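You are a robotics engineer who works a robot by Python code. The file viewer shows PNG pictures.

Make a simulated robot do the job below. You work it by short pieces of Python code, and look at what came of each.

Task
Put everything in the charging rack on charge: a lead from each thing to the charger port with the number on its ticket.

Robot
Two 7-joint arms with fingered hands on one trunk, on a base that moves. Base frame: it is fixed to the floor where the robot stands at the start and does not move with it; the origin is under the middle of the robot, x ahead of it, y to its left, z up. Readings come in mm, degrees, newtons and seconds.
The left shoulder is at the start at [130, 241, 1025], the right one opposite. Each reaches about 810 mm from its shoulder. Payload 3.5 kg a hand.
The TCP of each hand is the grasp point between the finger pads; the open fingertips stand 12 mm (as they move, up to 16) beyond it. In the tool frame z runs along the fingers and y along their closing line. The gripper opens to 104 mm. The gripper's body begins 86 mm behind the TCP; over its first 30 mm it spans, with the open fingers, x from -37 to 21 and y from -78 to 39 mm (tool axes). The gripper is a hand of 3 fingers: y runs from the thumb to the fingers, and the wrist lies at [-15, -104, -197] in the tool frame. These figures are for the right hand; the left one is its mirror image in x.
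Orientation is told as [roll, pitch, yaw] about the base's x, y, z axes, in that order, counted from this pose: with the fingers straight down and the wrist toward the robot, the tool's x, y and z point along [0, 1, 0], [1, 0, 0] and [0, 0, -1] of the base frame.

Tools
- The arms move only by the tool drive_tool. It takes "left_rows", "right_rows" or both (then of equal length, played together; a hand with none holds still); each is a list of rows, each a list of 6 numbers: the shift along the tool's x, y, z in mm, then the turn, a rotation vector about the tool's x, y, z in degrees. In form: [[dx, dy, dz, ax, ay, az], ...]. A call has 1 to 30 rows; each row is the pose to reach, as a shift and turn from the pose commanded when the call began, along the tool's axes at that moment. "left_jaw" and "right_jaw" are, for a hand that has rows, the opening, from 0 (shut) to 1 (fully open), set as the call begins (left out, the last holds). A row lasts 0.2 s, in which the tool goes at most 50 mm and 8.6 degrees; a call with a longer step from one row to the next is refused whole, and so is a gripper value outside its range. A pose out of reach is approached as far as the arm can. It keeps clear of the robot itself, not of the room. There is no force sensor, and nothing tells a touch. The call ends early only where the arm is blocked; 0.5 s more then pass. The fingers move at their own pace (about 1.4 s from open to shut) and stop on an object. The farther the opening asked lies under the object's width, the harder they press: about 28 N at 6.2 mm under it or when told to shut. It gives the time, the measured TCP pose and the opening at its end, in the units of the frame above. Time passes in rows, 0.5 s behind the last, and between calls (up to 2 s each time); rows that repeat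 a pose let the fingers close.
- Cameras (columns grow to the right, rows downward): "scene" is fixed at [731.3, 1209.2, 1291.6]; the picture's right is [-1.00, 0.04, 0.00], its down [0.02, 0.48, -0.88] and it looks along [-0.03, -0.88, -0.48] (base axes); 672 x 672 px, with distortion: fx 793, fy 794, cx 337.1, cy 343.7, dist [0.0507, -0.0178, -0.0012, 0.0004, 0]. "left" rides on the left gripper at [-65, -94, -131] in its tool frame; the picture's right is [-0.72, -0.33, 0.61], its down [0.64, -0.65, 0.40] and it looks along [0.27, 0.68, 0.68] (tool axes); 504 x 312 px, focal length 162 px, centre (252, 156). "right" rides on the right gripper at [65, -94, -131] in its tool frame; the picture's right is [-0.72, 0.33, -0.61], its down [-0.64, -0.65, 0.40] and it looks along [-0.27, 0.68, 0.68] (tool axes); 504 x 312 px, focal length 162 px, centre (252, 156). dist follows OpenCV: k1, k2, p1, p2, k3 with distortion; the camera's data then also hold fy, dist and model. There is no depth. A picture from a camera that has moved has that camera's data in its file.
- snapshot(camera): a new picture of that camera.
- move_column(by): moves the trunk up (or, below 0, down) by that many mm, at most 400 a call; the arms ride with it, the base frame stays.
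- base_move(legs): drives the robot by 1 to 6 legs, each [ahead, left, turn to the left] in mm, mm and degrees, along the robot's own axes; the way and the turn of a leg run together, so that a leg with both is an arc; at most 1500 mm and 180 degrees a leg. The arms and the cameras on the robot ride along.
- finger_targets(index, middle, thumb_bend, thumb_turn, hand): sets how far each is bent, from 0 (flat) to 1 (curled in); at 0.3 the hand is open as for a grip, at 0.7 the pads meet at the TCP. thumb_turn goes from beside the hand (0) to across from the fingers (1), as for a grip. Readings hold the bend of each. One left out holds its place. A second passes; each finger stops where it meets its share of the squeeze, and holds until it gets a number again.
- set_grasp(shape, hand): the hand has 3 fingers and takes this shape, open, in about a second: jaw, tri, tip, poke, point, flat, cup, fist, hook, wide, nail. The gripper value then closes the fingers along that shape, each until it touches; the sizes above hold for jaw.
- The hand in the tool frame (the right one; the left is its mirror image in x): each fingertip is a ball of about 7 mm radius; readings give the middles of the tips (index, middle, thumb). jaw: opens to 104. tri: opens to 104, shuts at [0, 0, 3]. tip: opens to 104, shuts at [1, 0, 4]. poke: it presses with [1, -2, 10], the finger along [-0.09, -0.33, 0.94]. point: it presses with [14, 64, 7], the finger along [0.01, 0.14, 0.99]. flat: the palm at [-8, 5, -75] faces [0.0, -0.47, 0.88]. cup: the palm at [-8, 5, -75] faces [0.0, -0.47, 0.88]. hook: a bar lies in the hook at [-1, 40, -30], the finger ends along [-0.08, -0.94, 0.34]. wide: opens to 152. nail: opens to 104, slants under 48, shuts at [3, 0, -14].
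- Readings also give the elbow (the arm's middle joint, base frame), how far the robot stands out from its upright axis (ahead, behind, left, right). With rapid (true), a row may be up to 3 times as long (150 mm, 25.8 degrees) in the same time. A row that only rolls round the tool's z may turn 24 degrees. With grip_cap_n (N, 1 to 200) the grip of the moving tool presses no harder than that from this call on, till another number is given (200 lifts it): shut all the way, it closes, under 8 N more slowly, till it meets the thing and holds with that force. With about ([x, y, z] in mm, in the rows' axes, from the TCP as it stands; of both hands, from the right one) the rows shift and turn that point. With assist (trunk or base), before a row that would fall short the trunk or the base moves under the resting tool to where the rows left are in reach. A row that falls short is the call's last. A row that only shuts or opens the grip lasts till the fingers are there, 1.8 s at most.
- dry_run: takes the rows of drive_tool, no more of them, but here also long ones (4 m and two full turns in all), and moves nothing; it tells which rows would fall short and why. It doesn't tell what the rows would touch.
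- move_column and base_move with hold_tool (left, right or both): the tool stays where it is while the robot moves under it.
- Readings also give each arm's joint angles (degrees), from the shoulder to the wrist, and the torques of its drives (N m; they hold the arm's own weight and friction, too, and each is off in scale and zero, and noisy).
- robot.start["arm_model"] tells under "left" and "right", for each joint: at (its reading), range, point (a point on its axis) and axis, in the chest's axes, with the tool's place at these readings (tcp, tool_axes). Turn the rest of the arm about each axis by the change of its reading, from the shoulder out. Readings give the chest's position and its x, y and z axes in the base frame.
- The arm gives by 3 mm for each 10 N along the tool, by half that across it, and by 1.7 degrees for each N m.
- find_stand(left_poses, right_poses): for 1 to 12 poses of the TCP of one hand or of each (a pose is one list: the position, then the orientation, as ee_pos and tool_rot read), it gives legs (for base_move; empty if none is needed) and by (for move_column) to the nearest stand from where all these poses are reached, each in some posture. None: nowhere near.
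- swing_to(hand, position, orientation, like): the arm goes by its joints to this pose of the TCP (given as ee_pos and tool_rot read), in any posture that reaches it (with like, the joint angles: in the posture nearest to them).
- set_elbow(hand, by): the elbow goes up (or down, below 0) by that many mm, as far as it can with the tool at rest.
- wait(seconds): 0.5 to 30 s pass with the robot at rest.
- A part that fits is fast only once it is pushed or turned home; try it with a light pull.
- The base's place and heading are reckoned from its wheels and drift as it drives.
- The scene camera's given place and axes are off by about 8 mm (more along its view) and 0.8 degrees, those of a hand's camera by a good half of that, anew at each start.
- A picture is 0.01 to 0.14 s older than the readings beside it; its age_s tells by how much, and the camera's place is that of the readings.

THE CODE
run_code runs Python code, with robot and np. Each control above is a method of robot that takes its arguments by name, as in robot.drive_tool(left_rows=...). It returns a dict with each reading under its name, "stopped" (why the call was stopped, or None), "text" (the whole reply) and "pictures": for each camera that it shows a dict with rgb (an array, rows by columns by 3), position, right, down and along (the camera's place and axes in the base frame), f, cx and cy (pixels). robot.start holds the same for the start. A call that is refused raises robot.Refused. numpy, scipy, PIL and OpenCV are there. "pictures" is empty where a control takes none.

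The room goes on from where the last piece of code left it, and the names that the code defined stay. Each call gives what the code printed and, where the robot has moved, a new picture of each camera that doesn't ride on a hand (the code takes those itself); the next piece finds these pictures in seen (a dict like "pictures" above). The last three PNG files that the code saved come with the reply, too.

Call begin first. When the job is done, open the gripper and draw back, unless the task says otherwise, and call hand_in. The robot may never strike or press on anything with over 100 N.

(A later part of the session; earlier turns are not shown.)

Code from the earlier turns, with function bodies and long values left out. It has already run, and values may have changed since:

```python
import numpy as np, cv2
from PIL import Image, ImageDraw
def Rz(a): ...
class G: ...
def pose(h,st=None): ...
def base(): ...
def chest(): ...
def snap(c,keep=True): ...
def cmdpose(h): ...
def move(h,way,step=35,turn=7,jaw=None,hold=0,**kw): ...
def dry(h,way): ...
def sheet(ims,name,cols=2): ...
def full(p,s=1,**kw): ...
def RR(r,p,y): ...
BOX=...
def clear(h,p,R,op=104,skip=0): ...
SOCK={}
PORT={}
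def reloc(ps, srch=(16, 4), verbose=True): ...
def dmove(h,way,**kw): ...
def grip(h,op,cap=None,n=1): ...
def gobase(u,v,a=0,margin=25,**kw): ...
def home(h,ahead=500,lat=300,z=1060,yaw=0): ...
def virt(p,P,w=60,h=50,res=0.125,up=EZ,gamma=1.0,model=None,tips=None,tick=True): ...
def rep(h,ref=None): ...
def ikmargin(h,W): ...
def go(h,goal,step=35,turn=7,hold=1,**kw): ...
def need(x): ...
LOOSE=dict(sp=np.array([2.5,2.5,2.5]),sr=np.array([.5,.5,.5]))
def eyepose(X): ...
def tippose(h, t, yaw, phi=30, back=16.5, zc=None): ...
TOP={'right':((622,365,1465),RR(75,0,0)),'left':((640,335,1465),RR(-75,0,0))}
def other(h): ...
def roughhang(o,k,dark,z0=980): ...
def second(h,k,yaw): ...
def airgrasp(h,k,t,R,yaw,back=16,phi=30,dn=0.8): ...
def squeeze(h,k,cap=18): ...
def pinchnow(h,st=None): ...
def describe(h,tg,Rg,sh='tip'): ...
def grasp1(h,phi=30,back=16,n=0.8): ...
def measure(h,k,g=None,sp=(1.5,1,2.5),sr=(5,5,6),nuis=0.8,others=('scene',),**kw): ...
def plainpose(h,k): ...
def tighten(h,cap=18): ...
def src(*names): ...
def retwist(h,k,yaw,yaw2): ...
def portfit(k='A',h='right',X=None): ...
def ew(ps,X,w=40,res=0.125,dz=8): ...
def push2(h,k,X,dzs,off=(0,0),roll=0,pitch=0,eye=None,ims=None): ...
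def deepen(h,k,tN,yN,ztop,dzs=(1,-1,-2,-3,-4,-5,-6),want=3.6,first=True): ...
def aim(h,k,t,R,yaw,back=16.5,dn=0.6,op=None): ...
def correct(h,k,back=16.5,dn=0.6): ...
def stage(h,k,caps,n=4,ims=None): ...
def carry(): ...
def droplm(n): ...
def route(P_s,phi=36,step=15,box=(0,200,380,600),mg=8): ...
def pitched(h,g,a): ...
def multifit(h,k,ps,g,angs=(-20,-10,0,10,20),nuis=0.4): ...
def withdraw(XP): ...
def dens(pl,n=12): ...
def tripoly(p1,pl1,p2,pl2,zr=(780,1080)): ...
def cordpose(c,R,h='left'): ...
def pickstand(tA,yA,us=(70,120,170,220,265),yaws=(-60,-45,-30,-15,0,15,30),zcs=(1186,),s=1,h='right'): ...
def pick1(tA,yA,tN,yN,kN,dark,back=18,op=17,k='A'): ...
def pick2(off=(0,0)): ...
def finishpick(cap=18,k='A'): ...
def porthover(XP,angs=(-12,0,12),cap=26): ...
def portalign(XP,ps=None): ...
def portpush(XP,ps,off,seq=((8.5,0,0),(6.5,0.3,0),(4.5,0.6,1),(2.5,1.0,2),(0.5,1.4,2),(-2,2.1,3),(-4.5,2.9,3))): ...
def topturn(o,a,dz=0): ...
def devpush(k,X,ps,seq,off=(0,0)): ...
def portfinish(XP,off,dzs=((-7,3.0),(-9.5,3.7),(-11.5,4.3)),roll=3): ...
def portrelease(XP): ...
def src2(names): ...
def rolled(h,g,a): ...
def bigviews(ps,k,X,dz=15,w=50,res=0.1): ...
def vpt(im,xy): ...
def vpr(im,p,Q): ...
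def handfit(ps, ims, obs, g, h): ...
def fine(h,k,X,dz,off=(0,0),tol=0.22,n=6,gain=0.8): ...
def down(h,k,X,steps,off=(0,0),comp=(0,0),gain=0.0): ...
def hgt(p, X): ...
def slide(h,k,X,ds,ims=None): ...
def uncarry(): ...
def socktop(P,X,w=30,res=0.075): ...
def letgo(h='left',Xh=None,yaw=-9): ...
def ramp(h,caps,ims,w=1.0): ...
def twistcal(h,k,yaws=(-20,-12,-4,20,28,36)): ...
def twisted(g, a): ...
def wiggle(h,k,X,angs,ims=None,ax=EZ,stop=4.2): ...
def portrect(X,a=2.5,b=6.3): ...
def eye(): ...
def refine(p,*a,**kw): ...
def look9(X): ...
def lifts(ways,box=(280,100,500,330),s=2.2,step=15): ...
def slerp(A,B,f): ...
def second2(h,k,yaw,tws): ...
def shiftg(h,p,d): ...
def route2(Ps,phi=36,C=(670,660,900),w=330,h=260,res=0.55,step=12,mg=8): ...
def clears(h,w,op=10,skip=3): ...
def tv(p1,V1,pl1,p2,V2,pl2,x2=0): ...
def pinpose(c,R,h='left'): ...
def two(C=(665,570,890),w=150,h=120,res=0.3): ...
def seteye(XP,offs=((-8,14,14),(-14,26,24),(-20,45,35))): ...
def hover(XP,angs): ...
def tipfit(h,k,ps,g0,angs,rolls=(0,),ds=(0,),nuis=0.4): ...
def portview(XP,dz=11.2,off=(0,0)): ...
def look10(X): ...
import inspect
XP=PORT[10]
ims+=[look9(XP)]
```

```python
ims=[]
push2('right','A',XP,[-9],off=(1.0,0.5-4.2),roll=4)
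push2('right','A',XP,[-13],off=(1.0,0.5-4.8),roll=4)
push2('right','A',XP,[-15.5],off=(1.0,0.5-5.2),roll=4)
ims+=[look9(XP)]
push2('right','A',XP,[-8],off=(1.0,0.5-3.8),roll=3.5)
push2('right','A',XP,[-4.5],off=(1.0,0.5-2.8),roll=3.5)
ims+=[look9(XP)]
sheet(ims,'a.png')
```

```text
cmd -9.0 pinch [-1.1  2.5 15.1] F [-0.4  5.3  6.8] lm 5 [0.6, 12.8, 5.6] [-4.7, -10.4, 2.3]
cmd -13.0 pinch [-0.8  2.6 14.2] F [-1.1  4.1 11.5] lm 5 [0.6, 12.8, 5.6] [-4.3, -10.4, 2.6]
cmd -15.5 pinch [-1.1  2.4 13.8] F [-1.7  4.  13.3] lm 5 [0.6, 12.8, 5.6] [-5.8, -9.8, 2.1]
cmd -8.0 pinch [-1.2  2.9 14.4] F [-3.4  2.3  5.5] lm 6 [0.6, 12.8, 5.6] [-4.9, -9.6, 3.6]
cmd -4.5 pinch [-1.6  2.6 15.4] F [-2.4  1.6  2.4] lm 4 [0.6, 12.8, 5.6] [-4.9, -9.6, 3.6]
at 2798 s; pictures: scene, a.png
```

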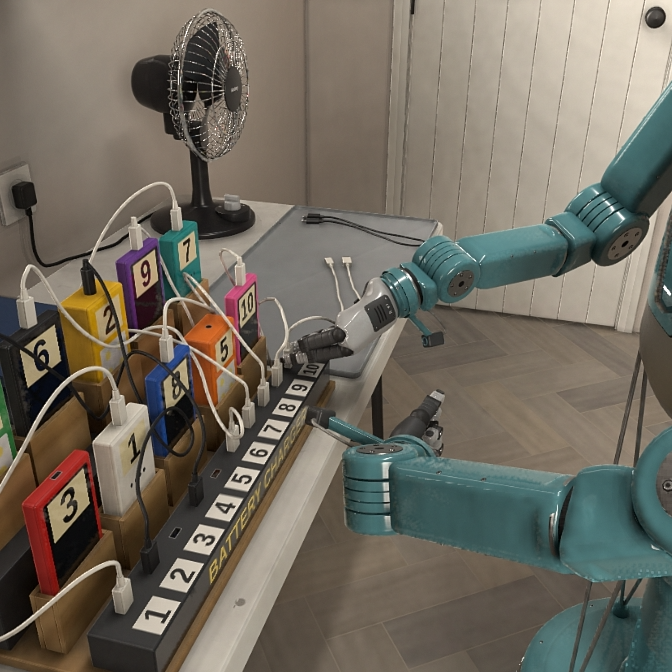

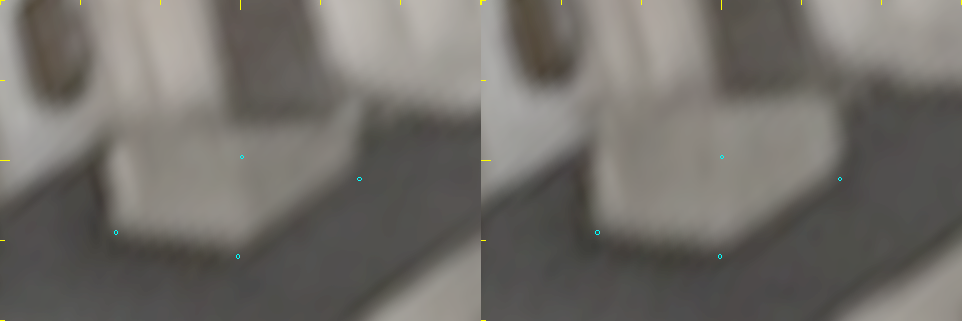

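```python
portrelease(XP); ims=G.ims
P=snap('right'); refine(P,**LOOSE); ims+=[virt(P,XP+[0,0,20],64,64,0.2,gamma=0.6)]
sheet(ims,'a.png'); full(P,2).save('b.png')
```

```text
at 2801 s; pictures: scene, a.png, b.png
```

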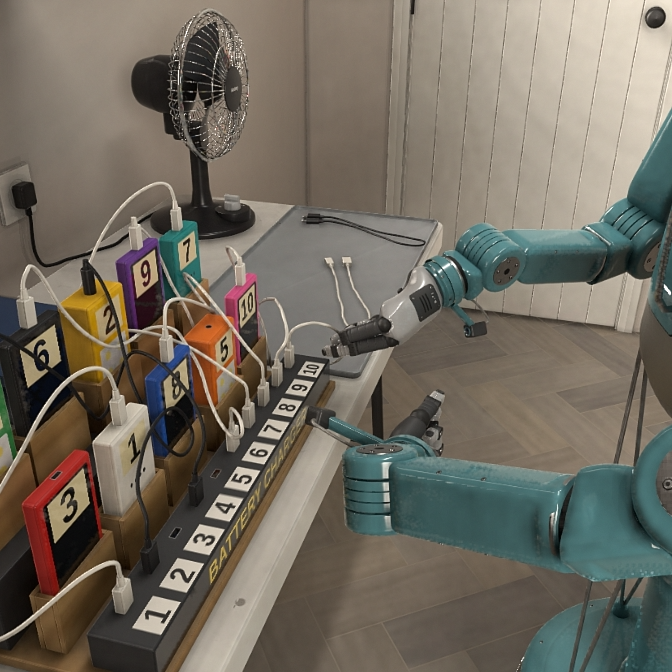

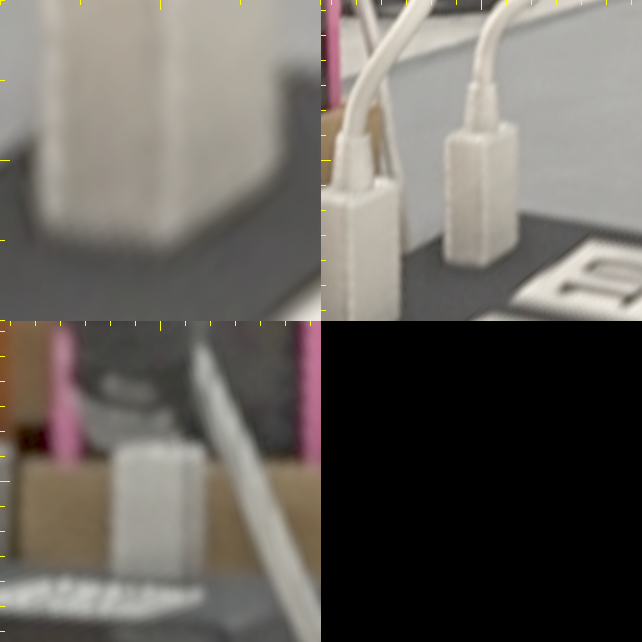

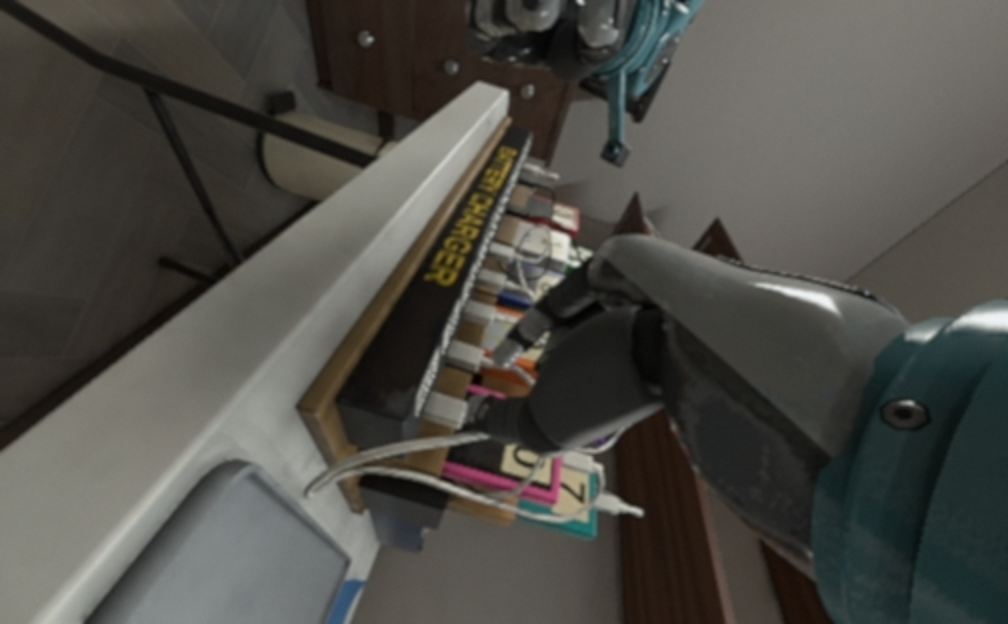

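```python
p,R=cmdpose('right'); need(move('right',[(p+[-35,0,0],R)],step=10))
E=snap('left'); refine(E,**LOOSE); P=snap('right'); refine(P,**LOOSE)
sheet([virt(E,XP+[-20,-20,20],200,160,0.4,gamma=0.7),virt(P,XP+[0,-20,20],200,160,0.4,gamma=0.7)],'a.png')
```

```text
at 2802 s; pictures: scene, a.png
```

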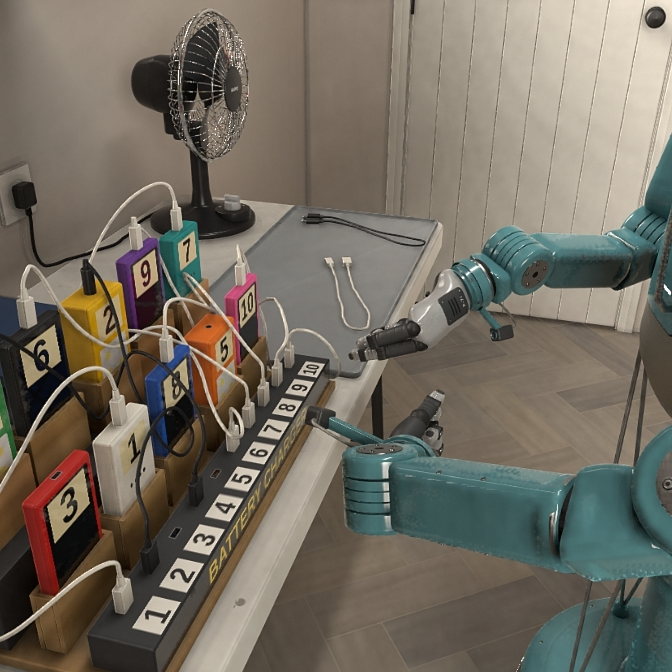

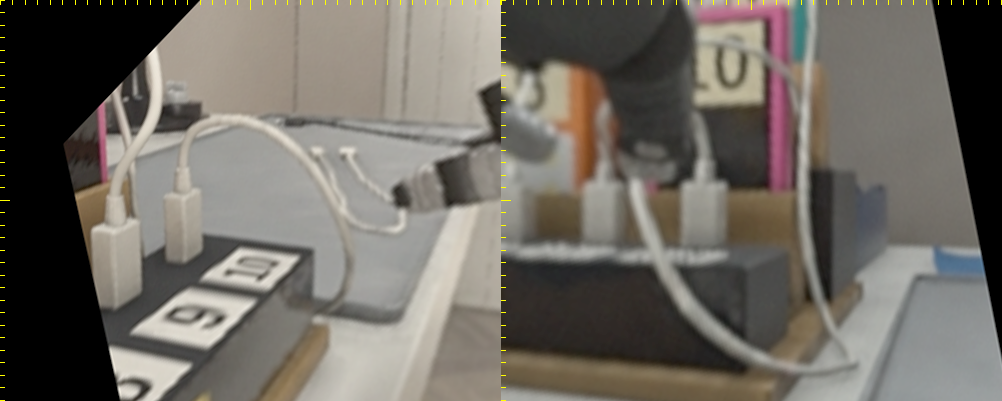

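```python
G.useeye=False
withdraw(XP); G.done.append(10)
print({k:v for k,v in BOX.items() if 'port' in k or 'plug' in k or 'cord' in k})
print(list(BOX))
src2(['pick1','pick2','deepen','finishpick','tippose','tostation','lookhang','second','aim','correct','plainpose','measure','carry','ramp','grasp1'])
```

```text
SHORT right [ 0.4  5.3 -8.7] [ 0.3  0.5 -0.3] ['right hand out of reach, approached as far as the arm can: row 11 (row 11: joint 4 at its end (1 is at the shoulder); short by 13.0 mm and 1.0 degrees)']
Traceback (most recent call last):
  File "code426", line 3, in <module>
    withdraw(XP); G.done.append(10)
    ~~~~~~~~^^^^
RuntimeError: step failed
at 2805 s; pictures: scene
```

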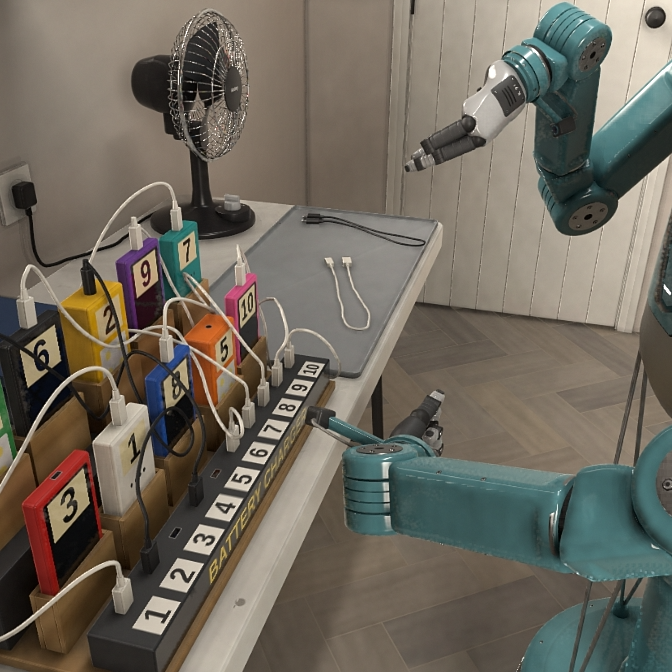

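```python
pe,Re=eyepose(XP); need(dmove('left',(pe+[-40,150,40],Re),step=25,margin=8))
need(go('left',home('left',z=1180,ahead=470)))
need(go('right',home('right',z=1150,ahead=520,lat=250)))
G.done.append(10)
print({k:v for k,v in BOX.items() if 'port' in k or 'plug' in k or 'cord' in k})
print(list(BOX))
src2(['pick1','pick2','deepen','finishpick','tippose','tostation','lookhang','second','aim','correct','plainpose','measure','carry','ramp','grasp1'])
```

```text
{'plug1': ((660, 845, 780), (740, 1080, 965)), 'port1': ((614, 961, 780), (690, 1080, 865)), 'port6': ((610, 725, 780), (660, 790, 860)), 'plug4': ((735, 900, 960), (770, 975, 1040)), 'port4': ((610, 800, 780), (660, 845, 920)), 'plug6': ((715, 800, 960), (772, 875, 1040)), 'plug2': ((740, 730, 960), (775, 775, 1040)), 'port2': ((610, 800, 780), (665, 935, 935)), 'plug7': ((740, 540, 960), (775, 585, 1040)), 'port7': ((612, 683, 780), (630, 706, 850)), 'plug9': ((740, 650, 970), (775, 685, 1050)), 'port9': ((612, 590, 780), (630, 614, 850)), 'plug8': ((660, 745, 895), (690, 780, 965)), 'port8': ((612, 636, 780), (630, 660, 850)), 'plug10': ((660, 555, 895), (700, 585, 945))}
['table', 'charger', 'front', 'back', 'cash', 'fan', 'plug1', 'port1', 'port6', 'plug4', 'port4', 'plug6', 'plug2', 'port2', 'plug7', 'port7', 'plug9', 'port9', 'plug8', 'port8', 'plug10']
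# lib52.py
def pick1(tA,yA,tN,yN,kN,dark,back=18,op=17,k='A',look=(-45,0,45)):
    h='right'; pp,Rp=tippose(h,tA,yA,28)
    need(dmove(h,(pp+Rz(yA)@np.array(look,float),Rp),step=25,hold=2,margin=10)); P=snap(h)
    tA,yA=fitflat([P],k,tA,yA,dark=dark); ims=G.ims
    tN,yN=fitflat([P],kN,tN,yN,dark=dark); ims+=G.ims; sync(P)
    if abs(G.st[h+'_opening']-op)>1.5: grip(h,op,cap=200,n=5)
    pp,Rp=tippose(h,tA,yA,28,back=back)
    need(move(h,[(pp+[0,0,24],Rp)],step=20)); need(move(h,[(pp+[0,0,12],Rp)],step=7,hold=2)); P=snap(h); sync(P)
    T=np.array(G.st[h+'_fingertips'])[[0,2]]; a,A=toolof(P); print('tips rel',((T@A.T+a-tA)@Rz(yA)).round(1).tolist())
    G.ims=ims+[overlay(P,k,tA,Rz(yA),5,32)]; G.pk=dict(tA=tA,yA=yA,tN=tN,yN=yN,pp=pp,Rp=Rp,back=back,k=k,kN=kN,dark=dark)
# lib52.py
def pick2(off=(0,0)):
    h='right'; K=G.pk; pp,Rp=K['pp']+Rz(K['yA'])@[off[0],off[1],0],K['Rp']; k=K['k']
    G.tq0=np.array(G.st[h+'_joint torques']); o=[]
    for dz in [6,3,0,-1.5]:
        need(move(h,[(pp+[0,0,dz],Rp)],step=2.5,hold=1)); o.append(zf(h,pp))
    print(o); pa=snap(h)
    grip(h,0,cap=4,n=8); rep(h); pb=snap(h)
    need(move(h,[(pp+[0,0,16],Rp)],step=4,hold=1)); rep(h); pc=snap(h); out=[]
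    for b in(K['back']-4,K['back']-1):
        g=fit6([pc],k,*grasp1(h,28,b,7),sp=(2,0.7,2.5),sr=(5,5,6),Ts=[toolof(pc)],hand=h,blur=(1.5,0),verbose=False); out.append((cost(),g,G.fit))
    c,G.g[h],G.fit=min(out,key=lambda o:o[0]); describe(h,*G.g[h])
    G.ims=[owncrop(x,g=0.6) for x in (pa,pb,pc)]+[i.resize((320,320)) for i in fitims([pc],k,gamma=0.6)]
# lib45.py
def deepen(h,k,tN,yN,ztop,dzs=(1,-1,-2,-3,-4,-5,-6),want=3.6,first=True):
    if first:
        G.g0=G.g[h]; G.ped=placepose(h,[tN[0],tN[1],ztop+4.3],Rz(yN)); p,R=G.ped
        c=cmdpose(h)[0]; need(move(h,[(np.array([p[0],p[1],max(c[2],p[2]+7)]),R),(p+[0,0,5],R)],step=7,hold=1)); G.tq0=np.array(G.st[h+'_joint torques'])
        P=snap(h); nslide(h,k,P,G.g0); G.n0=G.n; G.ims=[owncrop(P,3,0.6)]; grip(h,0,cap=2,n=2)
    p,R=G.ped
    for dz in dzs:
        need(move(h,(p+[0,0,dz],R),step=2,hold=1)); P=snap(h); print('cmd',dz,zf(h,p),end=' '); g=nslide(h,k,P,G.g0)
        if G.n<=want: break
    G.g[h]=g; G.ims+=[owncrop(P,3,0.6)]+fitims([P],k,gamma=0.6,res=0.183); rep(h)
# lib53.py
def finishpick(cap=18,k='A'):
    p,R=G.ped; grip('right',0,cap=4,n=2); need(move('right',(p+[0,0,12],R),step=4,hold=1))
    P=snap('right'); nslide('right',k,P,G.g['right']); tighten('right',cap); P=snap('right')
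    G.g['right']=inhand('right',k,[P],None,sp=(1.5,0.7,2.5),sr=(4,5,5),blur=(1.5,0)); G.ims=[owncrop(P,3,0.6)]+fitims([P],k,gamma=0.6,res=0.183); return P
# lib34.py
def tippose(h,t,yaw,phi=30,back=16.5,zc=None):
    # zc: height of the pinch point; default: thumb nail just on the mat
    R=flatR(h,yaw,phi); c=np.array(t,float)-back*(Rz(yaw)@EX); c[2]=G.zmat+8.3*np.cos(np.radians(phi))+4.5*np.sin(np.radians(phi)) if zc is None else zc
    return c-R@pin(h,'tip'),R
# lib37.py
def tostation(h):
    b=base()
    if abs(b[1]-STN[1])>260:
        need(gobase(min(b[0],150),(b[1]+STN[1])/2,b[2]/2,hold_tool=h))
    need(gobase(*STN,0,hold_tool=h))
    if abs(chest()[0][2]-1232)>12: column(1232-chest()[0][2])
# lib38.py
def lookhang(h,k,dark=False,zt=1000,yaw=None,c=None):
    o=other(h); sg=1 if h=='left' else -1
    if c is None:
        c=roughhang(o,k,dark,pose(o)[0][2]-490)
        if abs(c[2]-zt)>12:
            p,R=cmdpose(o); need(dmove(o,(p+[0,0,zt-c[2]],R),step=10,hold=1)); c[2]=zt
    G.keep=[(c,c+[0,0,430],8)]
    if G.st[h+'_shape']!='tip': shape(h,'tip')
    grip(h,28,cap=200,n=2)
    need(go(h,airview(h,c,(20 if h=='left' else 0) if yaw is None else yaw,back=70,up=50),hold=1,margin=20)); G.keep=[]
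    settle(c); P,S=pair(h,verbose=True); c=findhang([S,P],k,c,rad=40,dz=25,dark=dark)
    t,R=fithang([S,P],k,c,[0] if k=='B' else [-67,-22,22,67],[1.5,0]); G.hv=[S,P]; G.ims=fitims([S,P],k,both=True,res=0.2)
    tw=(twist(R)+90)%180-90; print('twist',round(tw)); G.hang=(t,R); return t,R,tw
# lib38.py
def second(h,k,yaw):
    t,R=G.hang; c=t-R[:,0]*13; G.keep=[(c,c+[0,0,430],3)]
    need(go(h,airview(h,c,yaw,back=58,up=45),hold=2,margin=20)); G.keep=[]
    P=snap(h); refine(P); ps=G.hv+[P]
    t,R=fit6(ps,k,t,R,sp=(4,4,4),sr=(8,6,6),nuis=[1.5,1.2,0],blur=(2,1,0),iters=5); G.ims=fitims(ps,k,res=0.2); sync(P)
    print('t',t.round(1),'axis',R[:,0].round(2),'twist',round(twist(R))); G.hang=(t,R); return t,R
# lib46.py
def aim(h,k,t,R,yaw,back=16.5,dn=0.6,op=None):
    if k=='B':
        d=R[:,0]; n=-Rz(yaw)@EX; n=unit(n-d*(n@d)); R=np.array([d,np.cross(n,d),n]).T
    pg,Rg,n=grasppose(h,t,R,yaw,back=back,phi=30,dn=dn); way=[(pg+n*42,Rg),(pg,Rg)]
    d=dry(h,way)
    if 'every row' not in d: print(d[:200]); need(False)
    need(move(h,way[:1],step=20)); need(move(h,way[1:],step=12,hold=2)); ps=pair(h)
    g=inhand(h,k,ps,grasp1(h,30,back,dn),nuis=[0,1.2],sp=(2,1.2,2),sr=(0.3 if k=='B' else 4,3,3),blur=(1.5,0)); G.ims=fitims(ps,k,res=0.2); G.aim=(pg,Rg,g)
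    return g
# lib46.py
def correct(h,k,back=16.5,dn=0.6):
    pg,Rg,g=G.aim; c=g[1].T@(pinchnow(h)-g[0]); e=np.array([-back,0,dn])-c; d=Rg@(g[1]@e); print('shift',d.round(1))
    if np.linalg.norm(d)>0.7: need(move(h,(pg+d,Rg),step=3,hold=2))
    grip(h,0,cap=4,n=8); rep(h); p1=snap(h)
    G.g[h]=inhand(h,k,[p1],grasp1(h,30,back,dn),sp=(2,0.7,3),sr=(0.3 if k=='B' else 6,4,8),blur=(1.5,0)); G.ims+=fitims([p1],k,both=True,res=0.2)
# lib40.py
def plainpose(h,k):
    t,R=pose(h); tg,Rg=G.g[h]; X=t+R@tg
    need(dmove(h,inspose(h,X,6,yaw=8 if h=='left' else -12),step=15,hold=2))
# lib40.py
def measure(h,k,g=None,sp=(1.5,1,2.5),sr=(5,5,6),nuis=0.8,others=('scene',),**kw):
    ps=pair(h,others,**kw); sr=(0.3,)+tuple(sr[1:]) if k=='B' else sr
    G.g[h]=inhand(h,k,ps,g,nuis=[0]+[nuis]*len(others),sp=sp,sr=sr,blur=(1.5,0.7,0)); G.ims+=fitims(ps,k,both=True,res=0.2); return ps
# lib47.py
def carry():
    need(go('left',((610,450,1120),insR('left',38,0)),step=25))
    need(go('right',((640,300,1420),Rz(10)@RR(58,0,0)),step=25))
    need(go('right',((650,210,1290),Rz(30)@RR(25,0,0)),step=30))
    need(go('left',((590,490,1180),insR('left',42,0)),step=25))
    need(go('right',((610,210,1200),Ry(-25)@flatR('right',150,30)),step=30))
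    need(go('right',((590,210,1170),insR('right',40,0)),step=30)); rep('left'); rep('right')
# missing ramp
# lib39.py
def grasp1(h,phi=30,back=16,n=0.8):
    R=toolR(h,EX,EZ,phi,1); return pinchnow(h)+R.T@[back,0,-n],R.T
at 2817 s; pictures: scene
```

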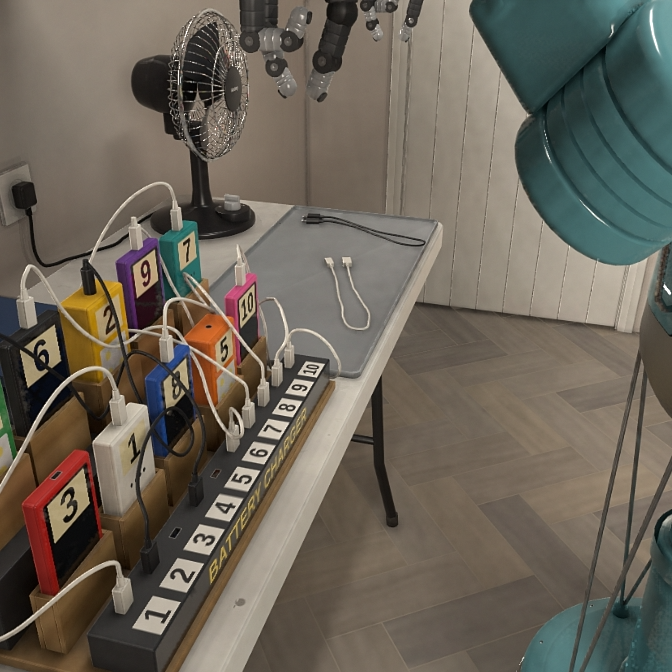

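```python
BOX['port10']=((612,543,780),(630,568,850))
S=snap('scene')
im=Image.fromarray(S['rgb']); im.crop((0,170,350,672)).resize((1050,1506),Image.LANCZOS).save('a.png')
im.crop((290,190,450,350)).resize((960,960),Image.LANCZOS).save('b.png')
print(base(), G.st['left_shape'],G.st['right_shape'], SOCK[3],SOCK[5],PORT[3],PORT[5])
src2(['gobase','reloc','go','dmove','move','home','eyepose','inspose','insR','flatR','fitflat','RR','lifts'])
```

```text
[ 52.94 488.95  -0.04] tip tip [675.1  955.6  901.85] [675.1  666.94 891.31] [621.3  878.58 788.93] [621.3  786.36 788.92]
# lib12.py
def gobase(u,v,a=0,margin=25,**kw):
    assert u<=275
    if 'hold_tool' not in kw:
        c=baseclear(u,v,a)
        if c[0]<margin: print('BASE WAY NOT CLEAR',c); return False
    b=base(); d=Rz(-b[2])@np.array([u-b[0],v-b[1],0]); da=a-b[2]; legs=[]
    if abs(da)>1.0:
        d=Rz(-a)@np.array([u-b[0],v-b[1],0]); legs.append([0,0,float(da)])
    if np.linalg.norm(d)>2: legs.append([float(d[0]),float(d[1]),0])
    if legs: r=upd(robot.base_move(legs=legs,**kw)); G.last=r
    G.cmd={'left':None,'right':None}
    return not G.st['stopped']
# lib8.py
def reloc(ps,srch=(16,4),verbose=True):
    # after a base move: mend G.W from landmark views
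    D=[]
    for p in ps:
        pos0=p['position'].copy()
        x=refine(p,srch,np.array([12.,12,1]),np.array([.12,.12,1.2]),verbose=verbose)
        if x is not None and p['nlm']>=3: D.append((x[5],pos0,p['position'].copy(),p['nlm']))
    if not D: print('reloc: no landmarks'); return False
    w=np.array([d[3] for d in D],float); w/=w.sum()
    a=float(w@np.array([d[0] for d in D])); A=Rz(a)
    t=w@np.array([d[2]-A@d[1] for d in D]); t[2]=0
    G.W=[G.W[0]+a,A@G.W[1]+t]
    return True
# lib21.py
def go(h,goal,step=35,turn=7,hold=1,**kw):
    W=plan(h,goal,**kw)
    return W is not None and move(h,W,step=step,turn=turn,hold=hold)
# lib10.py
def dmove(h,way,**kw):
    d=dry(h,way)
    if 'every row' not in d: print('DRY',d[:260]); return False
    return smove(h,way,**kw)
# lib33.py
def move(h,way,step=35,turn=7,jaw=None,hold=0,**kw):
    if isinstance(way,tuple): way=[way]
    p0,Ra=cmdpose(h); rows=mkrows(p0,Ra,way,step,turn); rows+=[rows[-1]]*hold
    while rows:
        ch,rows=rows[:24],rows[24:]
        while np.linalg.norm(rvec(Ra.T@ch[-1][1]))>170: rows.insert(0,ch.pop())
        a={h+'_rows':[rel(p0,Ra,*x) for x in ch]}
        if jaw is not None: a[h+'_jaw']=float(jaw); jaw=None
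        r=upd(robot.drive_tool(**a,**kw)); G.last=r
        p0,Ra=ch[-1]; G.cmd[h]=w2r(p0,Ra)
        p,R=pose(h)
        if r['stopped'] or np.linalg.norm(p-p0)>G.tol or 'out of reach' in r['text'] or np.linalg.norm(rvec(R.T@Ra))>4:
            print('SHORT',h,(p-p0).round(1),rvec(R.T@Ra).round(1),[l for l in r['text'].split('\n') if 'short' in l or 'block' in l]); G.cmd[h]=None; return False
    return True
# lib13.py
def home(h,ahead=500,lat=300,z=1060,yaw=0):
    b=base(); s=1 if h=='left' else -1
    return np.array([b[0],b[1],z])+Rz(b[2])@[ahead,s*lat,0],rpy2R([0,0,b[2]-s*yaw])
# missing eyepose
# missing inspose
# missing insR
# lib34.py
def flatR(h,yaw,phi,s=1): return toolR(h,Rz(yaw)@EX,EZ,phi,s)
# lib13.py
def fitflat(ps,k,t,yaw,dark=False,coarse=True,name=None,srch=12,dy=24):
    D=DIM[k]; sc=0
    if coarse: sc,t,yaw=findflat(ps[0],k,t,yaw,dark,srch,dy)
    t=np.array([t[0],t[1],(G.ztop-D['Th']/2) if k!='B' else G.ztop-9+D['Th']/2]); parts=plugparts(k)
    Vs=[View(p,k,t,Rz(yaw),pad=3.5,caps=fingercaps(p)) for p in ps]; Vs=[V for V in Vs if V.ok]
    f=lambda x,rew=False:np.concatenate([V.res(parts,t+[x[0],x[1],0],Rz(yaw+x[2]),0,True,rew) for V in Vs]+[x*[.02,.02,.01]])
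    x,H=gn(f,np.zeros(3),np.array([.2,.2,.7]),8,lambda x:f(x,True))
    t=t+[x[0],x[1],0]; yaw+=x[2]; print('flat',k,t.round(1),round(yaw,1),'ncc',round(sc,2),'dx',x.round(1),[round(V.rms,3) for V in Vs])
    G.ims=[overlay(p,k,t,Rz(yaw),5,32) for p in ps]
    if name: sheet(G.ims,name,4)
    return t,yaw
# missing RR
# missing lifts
at 2817 s; pictures: a.png, b.png
```

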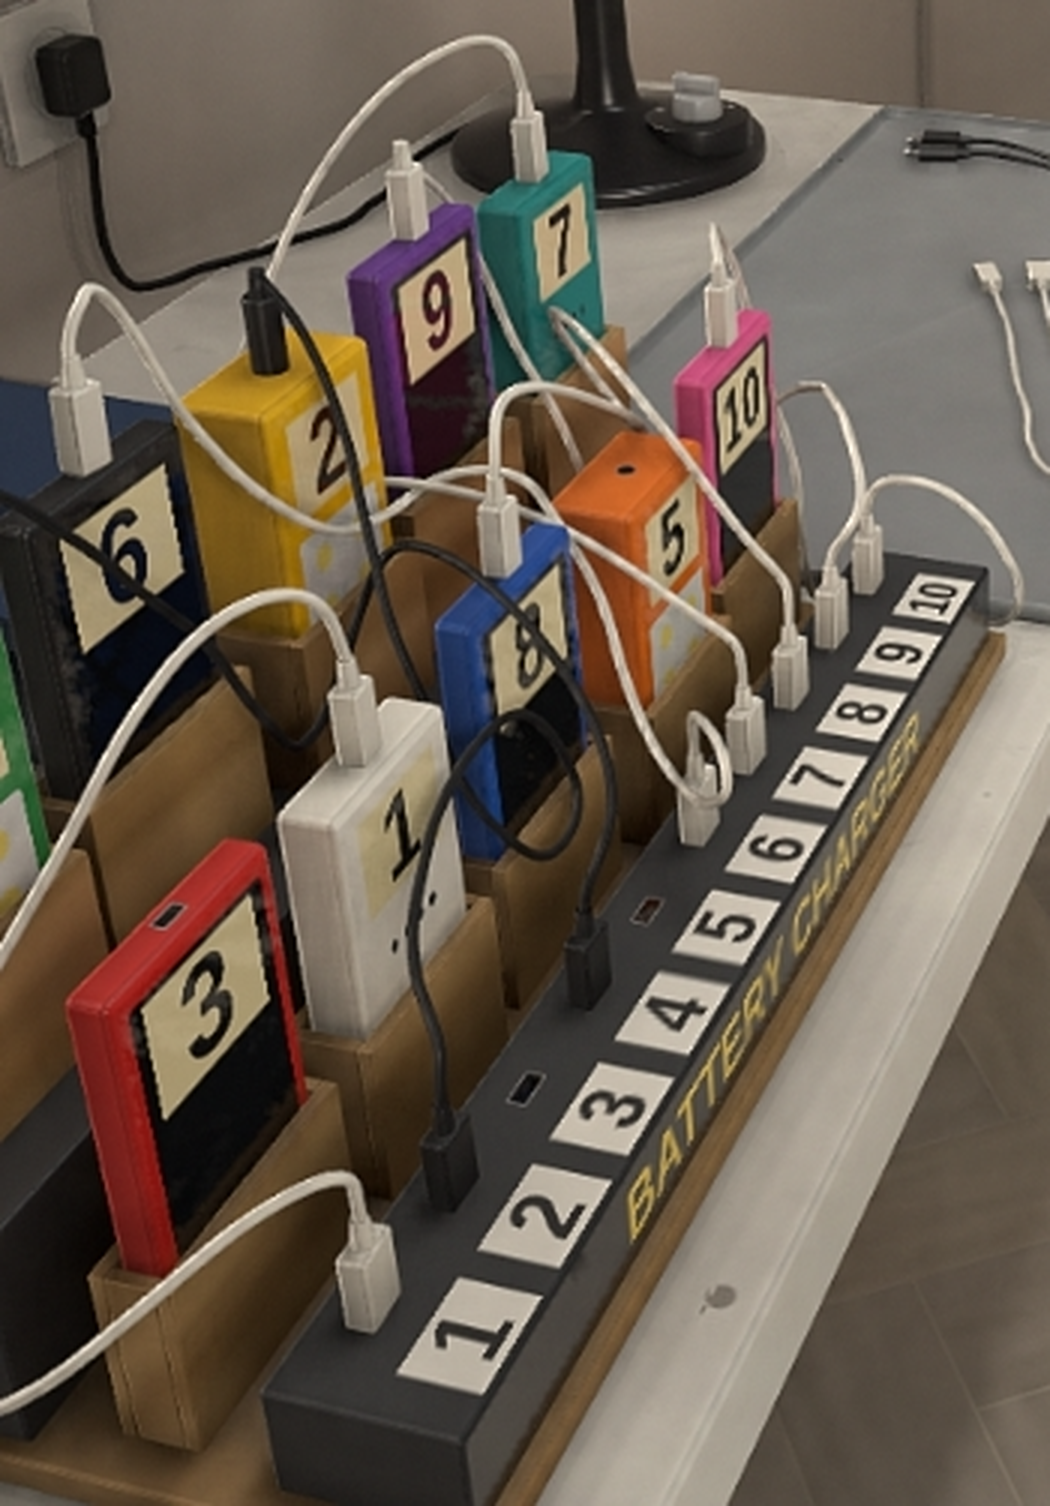

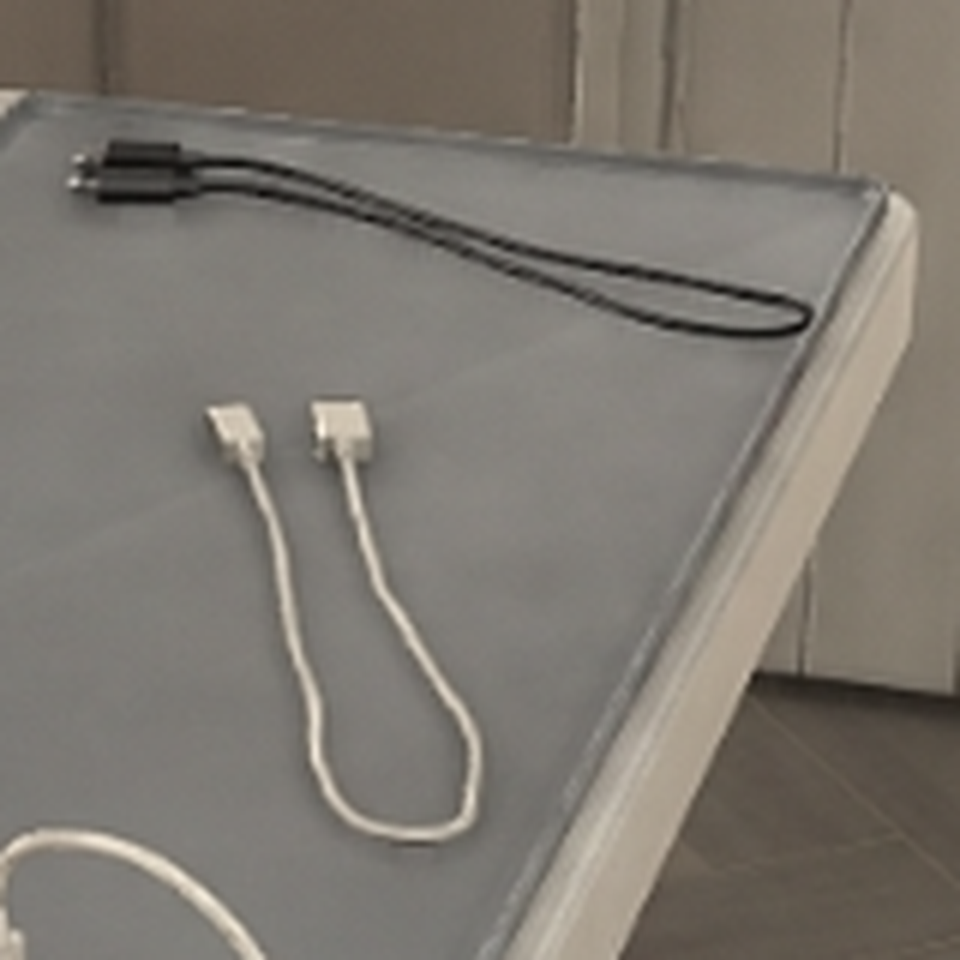

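```python
tA=np.array([814,-101,746.]); yA=13.; tN=np.array([806,-72,747.]); yN=13.
print(chest()[0], pose('left')[0].round(), pose('right')[0].round())
need(gobase(170,391,0)); print(base())
print(reloc([snap('left'),snap('right')]), base())
grip('right',17,cap=200,n=2)
pp,Rp=tippose('right',tA,yA,28)
print(ikmargin('right',pp,Rp) if 'ikmargin' in globals() else '')
```

```text
[ 108.43  486.01 1183.  ] [ 524.  789. 1180.] [ 575.  239. 1149.]
[167.74 386.69  -0.04]
left dx [ 2.65  0.19 -0.22 -0.01  0.    0.15] lm 10/10 med 0.03
right no landmarks
True [171.   385.93   0.11]
Traceback (most recent call last):
  File "code429", line 8, in <module>
    print(ikmargin('right',pp,Rp) if 'ikmargin' in globals() else '')
          ~~~~~~~~^^^^^^^^^^^^^^^
TypeError: ikmargin() takes 2 positional arguments but 3 were given
at 2819 s; pictures: scene
```

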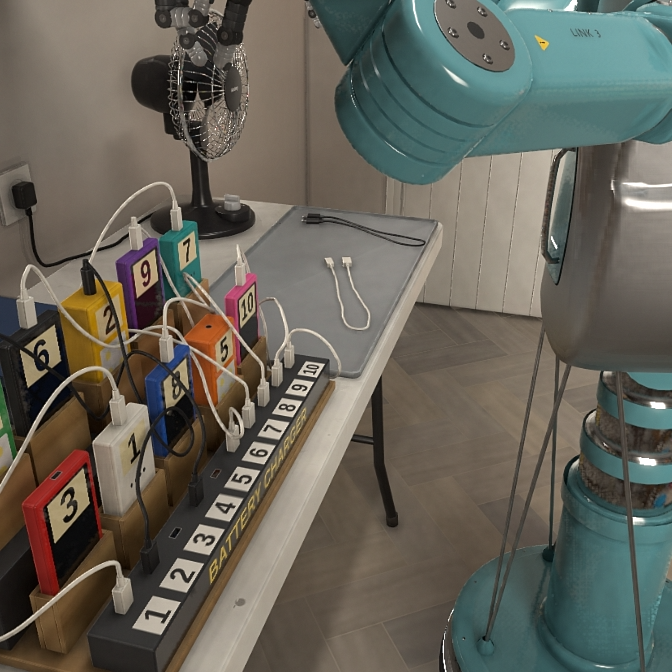

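```python
src2(['ikmargin','column','plan','clear','dry'])
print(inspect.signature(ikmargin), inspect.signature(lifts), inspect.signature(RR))
for d in ([0,0,0],[0,0,130]):
    print(ikmargin('right',(pp+d,Rp)))
print(chest()[0])
```

```text
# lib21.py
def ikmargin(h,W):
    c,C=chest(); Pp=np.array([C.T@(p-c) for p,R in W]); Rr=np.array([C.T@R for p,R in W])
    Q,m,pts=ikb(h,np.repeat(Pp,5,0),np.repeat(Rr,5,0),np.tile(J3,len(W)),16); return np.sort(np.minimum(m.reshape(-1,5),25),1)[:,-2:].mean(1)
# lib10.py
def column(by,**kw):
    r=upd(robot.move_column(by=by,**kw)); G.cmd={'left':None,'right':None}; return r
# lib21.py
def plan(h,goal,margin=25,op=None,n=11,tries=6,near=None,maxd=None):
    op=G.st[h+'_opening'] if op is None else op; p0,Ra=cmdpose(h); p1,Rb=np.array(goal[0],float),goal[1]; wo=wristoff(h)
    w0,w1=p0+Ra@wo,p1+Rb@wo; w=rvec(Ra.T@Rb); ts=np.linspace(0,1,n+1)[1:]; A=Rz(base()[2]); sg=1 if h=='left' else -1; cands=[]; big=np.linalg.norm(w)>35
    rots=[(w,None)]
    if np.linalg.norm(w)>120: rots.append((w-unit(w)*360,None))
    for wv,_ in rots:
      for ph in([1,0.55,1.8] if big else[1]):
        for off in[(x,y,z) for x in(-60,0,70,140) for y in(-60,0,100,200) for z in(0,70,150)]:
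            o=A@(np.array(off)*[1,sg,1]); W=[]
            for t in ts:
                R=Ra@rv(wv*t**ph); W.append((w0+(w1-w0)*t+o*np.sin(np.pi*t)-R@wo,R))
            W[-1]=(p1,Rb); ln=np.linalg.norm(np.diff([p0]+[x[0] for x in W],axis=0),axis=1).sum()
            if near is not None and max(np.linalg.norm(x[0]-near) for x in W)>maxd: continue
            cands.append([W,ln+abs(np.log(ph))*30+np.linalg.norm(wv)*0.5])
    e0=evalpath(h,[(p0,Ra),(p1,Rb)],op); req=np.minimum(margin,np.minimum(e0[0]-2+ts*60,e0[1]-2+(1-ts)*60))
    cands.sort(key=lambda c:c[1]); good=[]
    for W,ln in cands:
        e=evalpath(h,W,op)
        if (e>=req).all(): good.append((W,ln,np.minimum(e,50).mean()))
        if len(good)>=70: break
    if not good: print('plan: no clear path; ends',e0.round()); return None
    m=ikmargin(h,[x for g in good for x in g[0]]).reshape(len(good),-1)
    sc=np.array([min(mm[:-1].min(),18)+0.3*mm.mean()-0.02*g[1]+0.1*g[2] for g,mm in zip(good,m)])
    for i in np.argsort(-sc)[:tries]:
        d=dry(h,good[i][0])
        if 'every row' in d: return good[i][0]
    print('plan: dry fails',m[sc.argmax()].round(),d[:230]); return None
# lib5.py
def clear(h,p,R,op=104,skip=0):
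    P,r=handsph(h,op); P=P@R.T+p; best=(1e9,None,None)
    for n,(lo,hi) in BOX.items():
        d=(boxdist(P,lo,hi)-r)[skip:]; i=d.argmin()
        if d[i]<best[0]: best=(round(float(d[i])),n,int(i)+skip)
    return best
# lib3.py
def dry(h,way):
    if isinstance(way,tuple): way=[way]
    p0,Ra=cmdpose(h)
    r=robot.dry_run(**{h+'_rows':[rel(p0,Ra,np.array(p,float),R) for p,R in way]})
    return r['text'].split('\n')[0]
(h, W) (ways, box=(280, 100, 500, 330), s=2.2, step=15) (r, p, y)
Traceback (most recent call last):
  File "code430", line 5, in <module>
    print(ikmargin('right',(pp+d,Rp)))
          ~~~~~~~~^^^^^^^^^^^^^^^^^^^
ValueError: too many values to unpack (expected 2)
at 2819 s; pictures: none, as the robot has not moved
```

```python
W=[(pp+np.array(d,float),Rp) for d in ([0,0,0],[0,0,60],[0,0,130])]
print(ikmargin('right',W), chest()[0], [clear('right',*w,op=17) for w in W])
print(dry('right',W[::-1]))
```

```text
[25. 25. 25.] [ 227.83  386.11 1182.2 ] [(-3, 'table', 2), (57, 'table', 2), (81, 'fan', 0)]
every row is in reach
at 2819 s; pictures: scene
```

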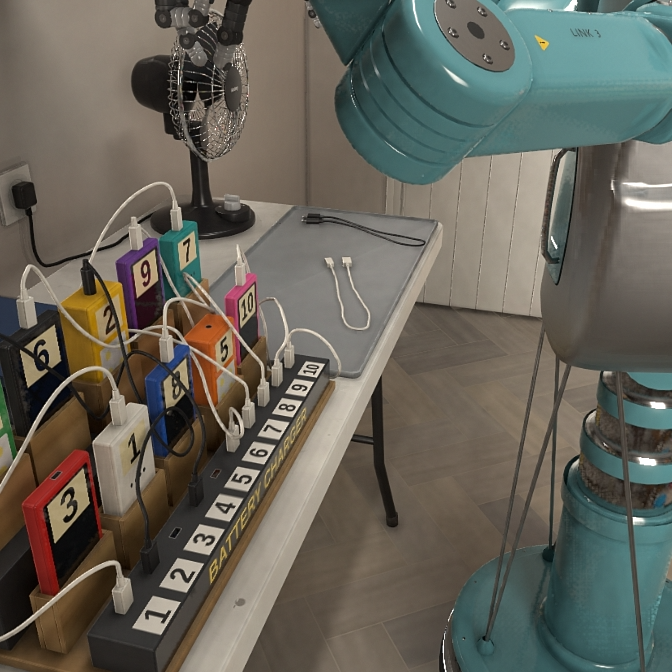

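```python
need(go('right',(pp+[-40,0,130],Rp)))
pick1(tA,yA,tN,yN,'B',True)
sheet(G.ims,'a.png',3); print(G.pk['tA'],G.pk['yA'],G.pk['tN'],G.pk['yN'])
```

```text
flat A [ 811.5 -100.2  746. ] 13.3 ncc 0.86 dx [ 1.1 -1.4  0.3] [0.041]
flat B [805.1 -70.  746.9] 14.9 ncc 0.87 dx [-0.4  0.1 -1.1] [0.026]
tips rel [[-18.8, -13.6, 19.5], [-20.7, 18.4, 19.2]]
[ 811.52 -100.19  746.  ] 13.309645181053423 [805.1  -69.99 746.9 ] 14.868805373293007
at 2829 s; pictures: scene, a.png
```

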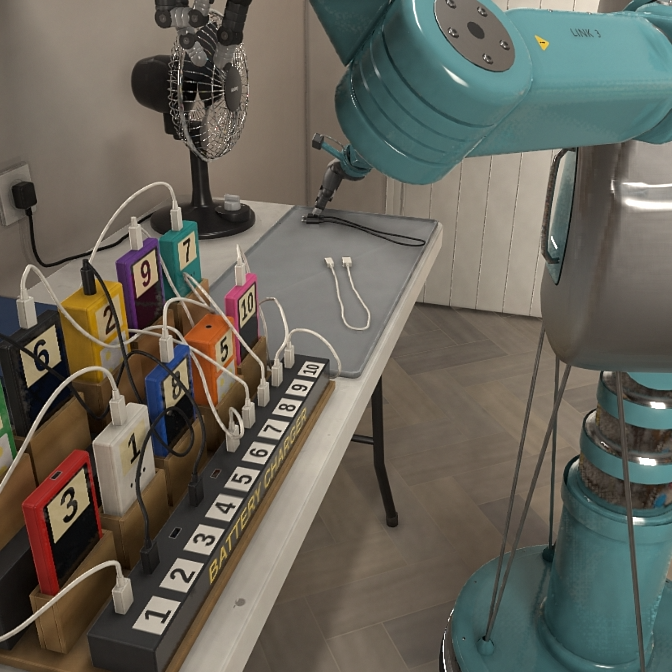

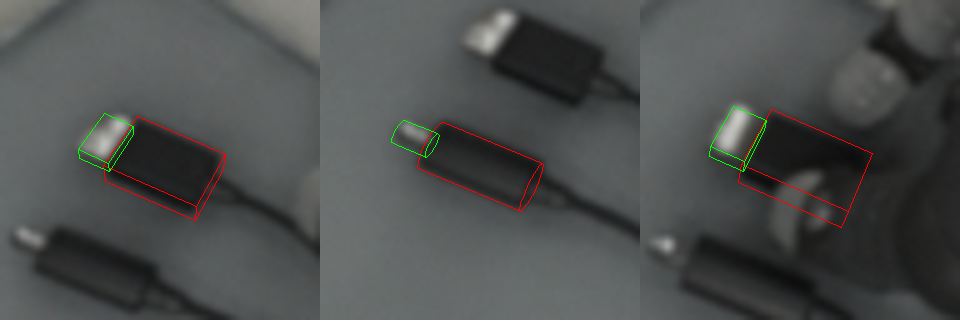

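```python
pick2(off=(0.5,-2.2)); sheet(G.ims,'a.png',3)
```

```text
['dz 5.9 F 2.0', 'dz 1.0 F -0.5', 'dz 2.1 F 6.6', 'dz 0.7 F 5.8']
right  op 13.2 [1.3, 12.0, 4.1] [0.5, -15.2, 3.3]
right  op 10.5 [1.1, 12.5, 4.5] [-0.1, -15.3, 2.9]
right pinch(back,w,n) [17.8  0.   8.4] rot(tw,pitch,yaw) [-0.5 -2.5  0.8] tip [19.  -1.4 23.4]
at 2836 s; pictures: scene, a.png
```

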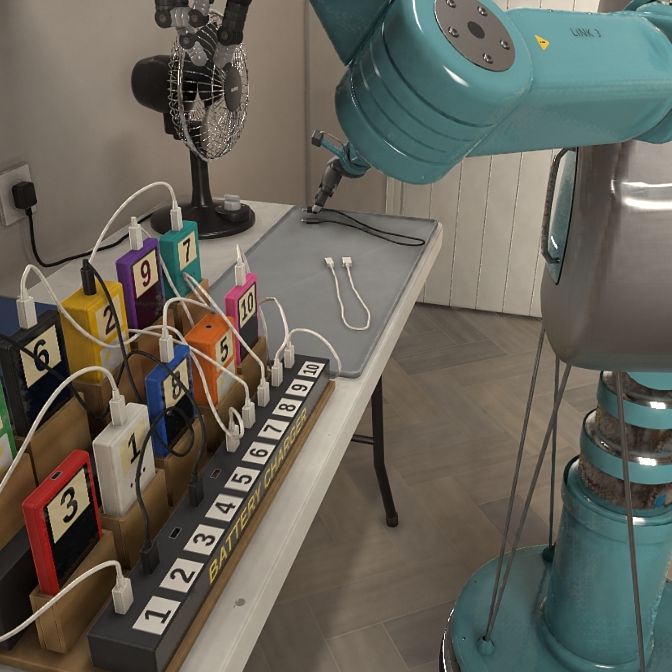

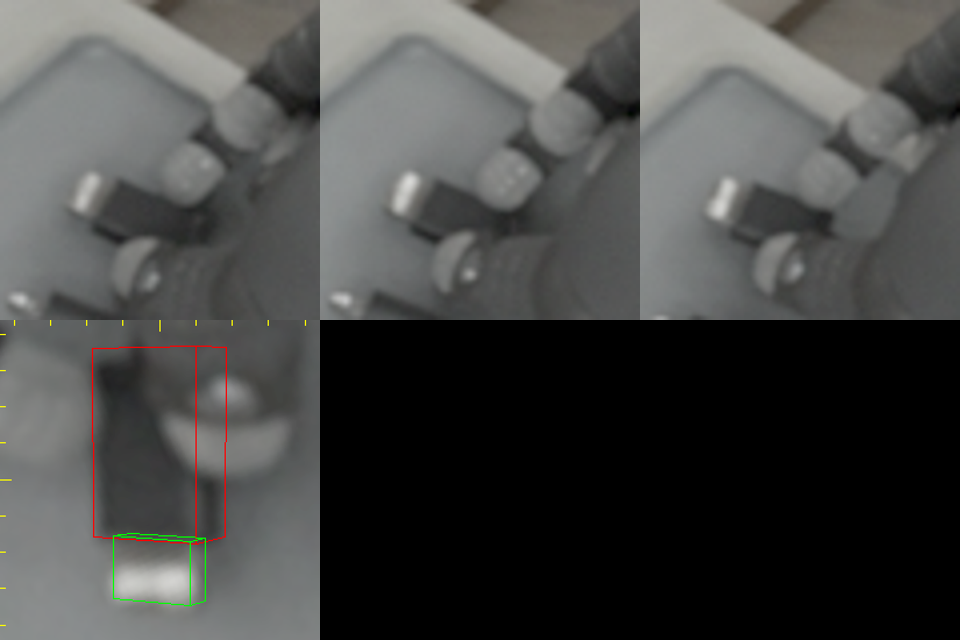

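```python
K=G.pk; deepen('right','A',K['tN']+Rz(K['yN'])@[4,0,0],K['yN'],752.4,dzs=(1,-1,-2.5,-4,-5,-6,-7,-8),want=3.2); sheet(G.ims,'a.png',3)
```

```text
right pinch(back,w,n) [17.8 -0.5  6.7] rot(tw,pitch,yaw) [-0.5 -3.   0.2] tip [20.  -1.3 21.8]
cmd 1 dz -1.0 F -0.5 right pinch(back,w,n) [17.9 -0.3  7. ] rot(tw,pitch,yaw) [-0.6 -3.1  0.6] tip [19.9 -1.4 22. ]
cmd -1 dz -1.6 F 1.8 right pinch(back,w,n) [17.9 -0.3  6.7] rot(tw,pitch,yaw) [-0.6 -2.9  0.6] tip [20.1 -1.4 21.9]
cmd -2.5 dz -2.0 F 3.9 right pinch(back,w,n) [17.9 -0.2  6.2] rot(tw,pitch,yaw) [-0.5 -2.9  0.8] tip [20.3 -1.4 21.4]
cmd -4 dz -3.5 F 3.2 right pinch(back,w,n) [17.7 -0.2  4.3] rot(tw,pitch,yaw) [-0.6 -2.9  1. ] tip [21.  -1.4 19.7]
cmd -5 dz -6.9 F 4.0 right pinch(back,w,n) [17.9 -0.2  3.3] rot(tw,pitch,yaw) [-0.6 -2.7  0.9] tip [21.5 -1.4 18.8]
cmd -6 dz -7.0 F 3.3 right pinch(back,w,n) [17.8 -0.3  2.5] rot(tw,pitch,yaw) [-0.6 -2.9  0.7] tip [21.8 -1.4 18.1]
right  op 11.9 [0.7, 12.4, 3.7] [0.8, -14.7, 3.7]
at 2844 s; pictures: scene, a.png
```

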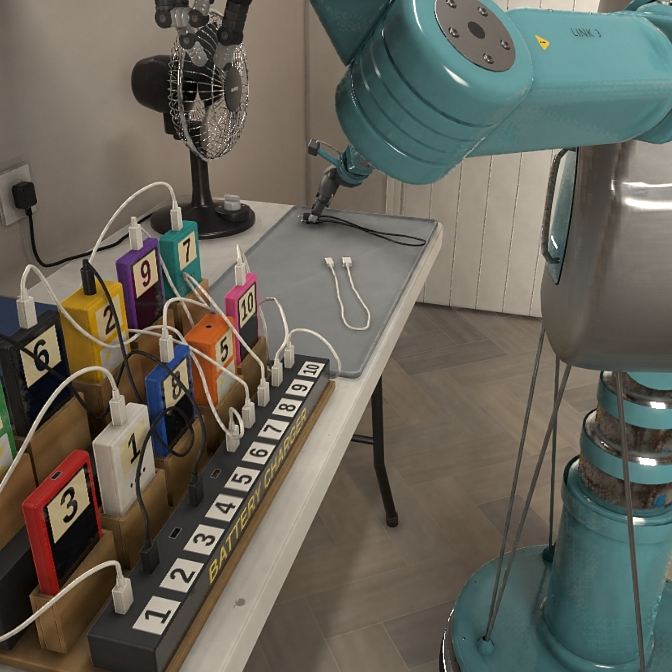

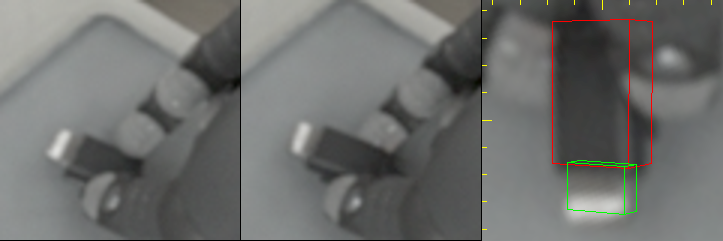

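```python
P=finishpick(18); sheet(G.ims,'a.png',3); rep('right'); print(pose('right')[0], TOP['right'][0])
import dis
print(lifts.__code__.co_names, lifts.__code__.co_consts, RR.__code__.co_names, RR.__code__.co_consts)
```

```text
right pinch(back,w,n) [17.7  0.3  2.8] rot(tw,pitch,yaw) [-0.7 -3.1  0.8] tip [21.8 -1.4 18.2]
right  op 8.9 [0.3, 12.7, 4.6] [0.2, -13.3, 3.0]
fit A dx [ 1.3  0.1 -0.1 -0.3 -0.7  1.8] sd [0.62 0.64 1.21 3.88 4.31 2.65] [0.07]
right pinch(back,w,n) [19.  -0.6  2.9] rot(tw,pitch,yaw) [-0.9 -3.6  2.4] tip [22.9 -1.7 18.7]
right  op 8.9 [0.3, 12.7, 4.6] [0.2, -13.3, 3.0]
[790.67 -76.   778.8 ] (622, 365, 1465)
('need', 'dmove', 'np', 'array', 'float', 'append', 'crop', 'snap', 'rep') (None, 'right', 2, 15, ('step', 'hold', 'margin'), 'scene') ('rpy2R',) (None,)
at 2849 s; pictures: scene, a.png
```

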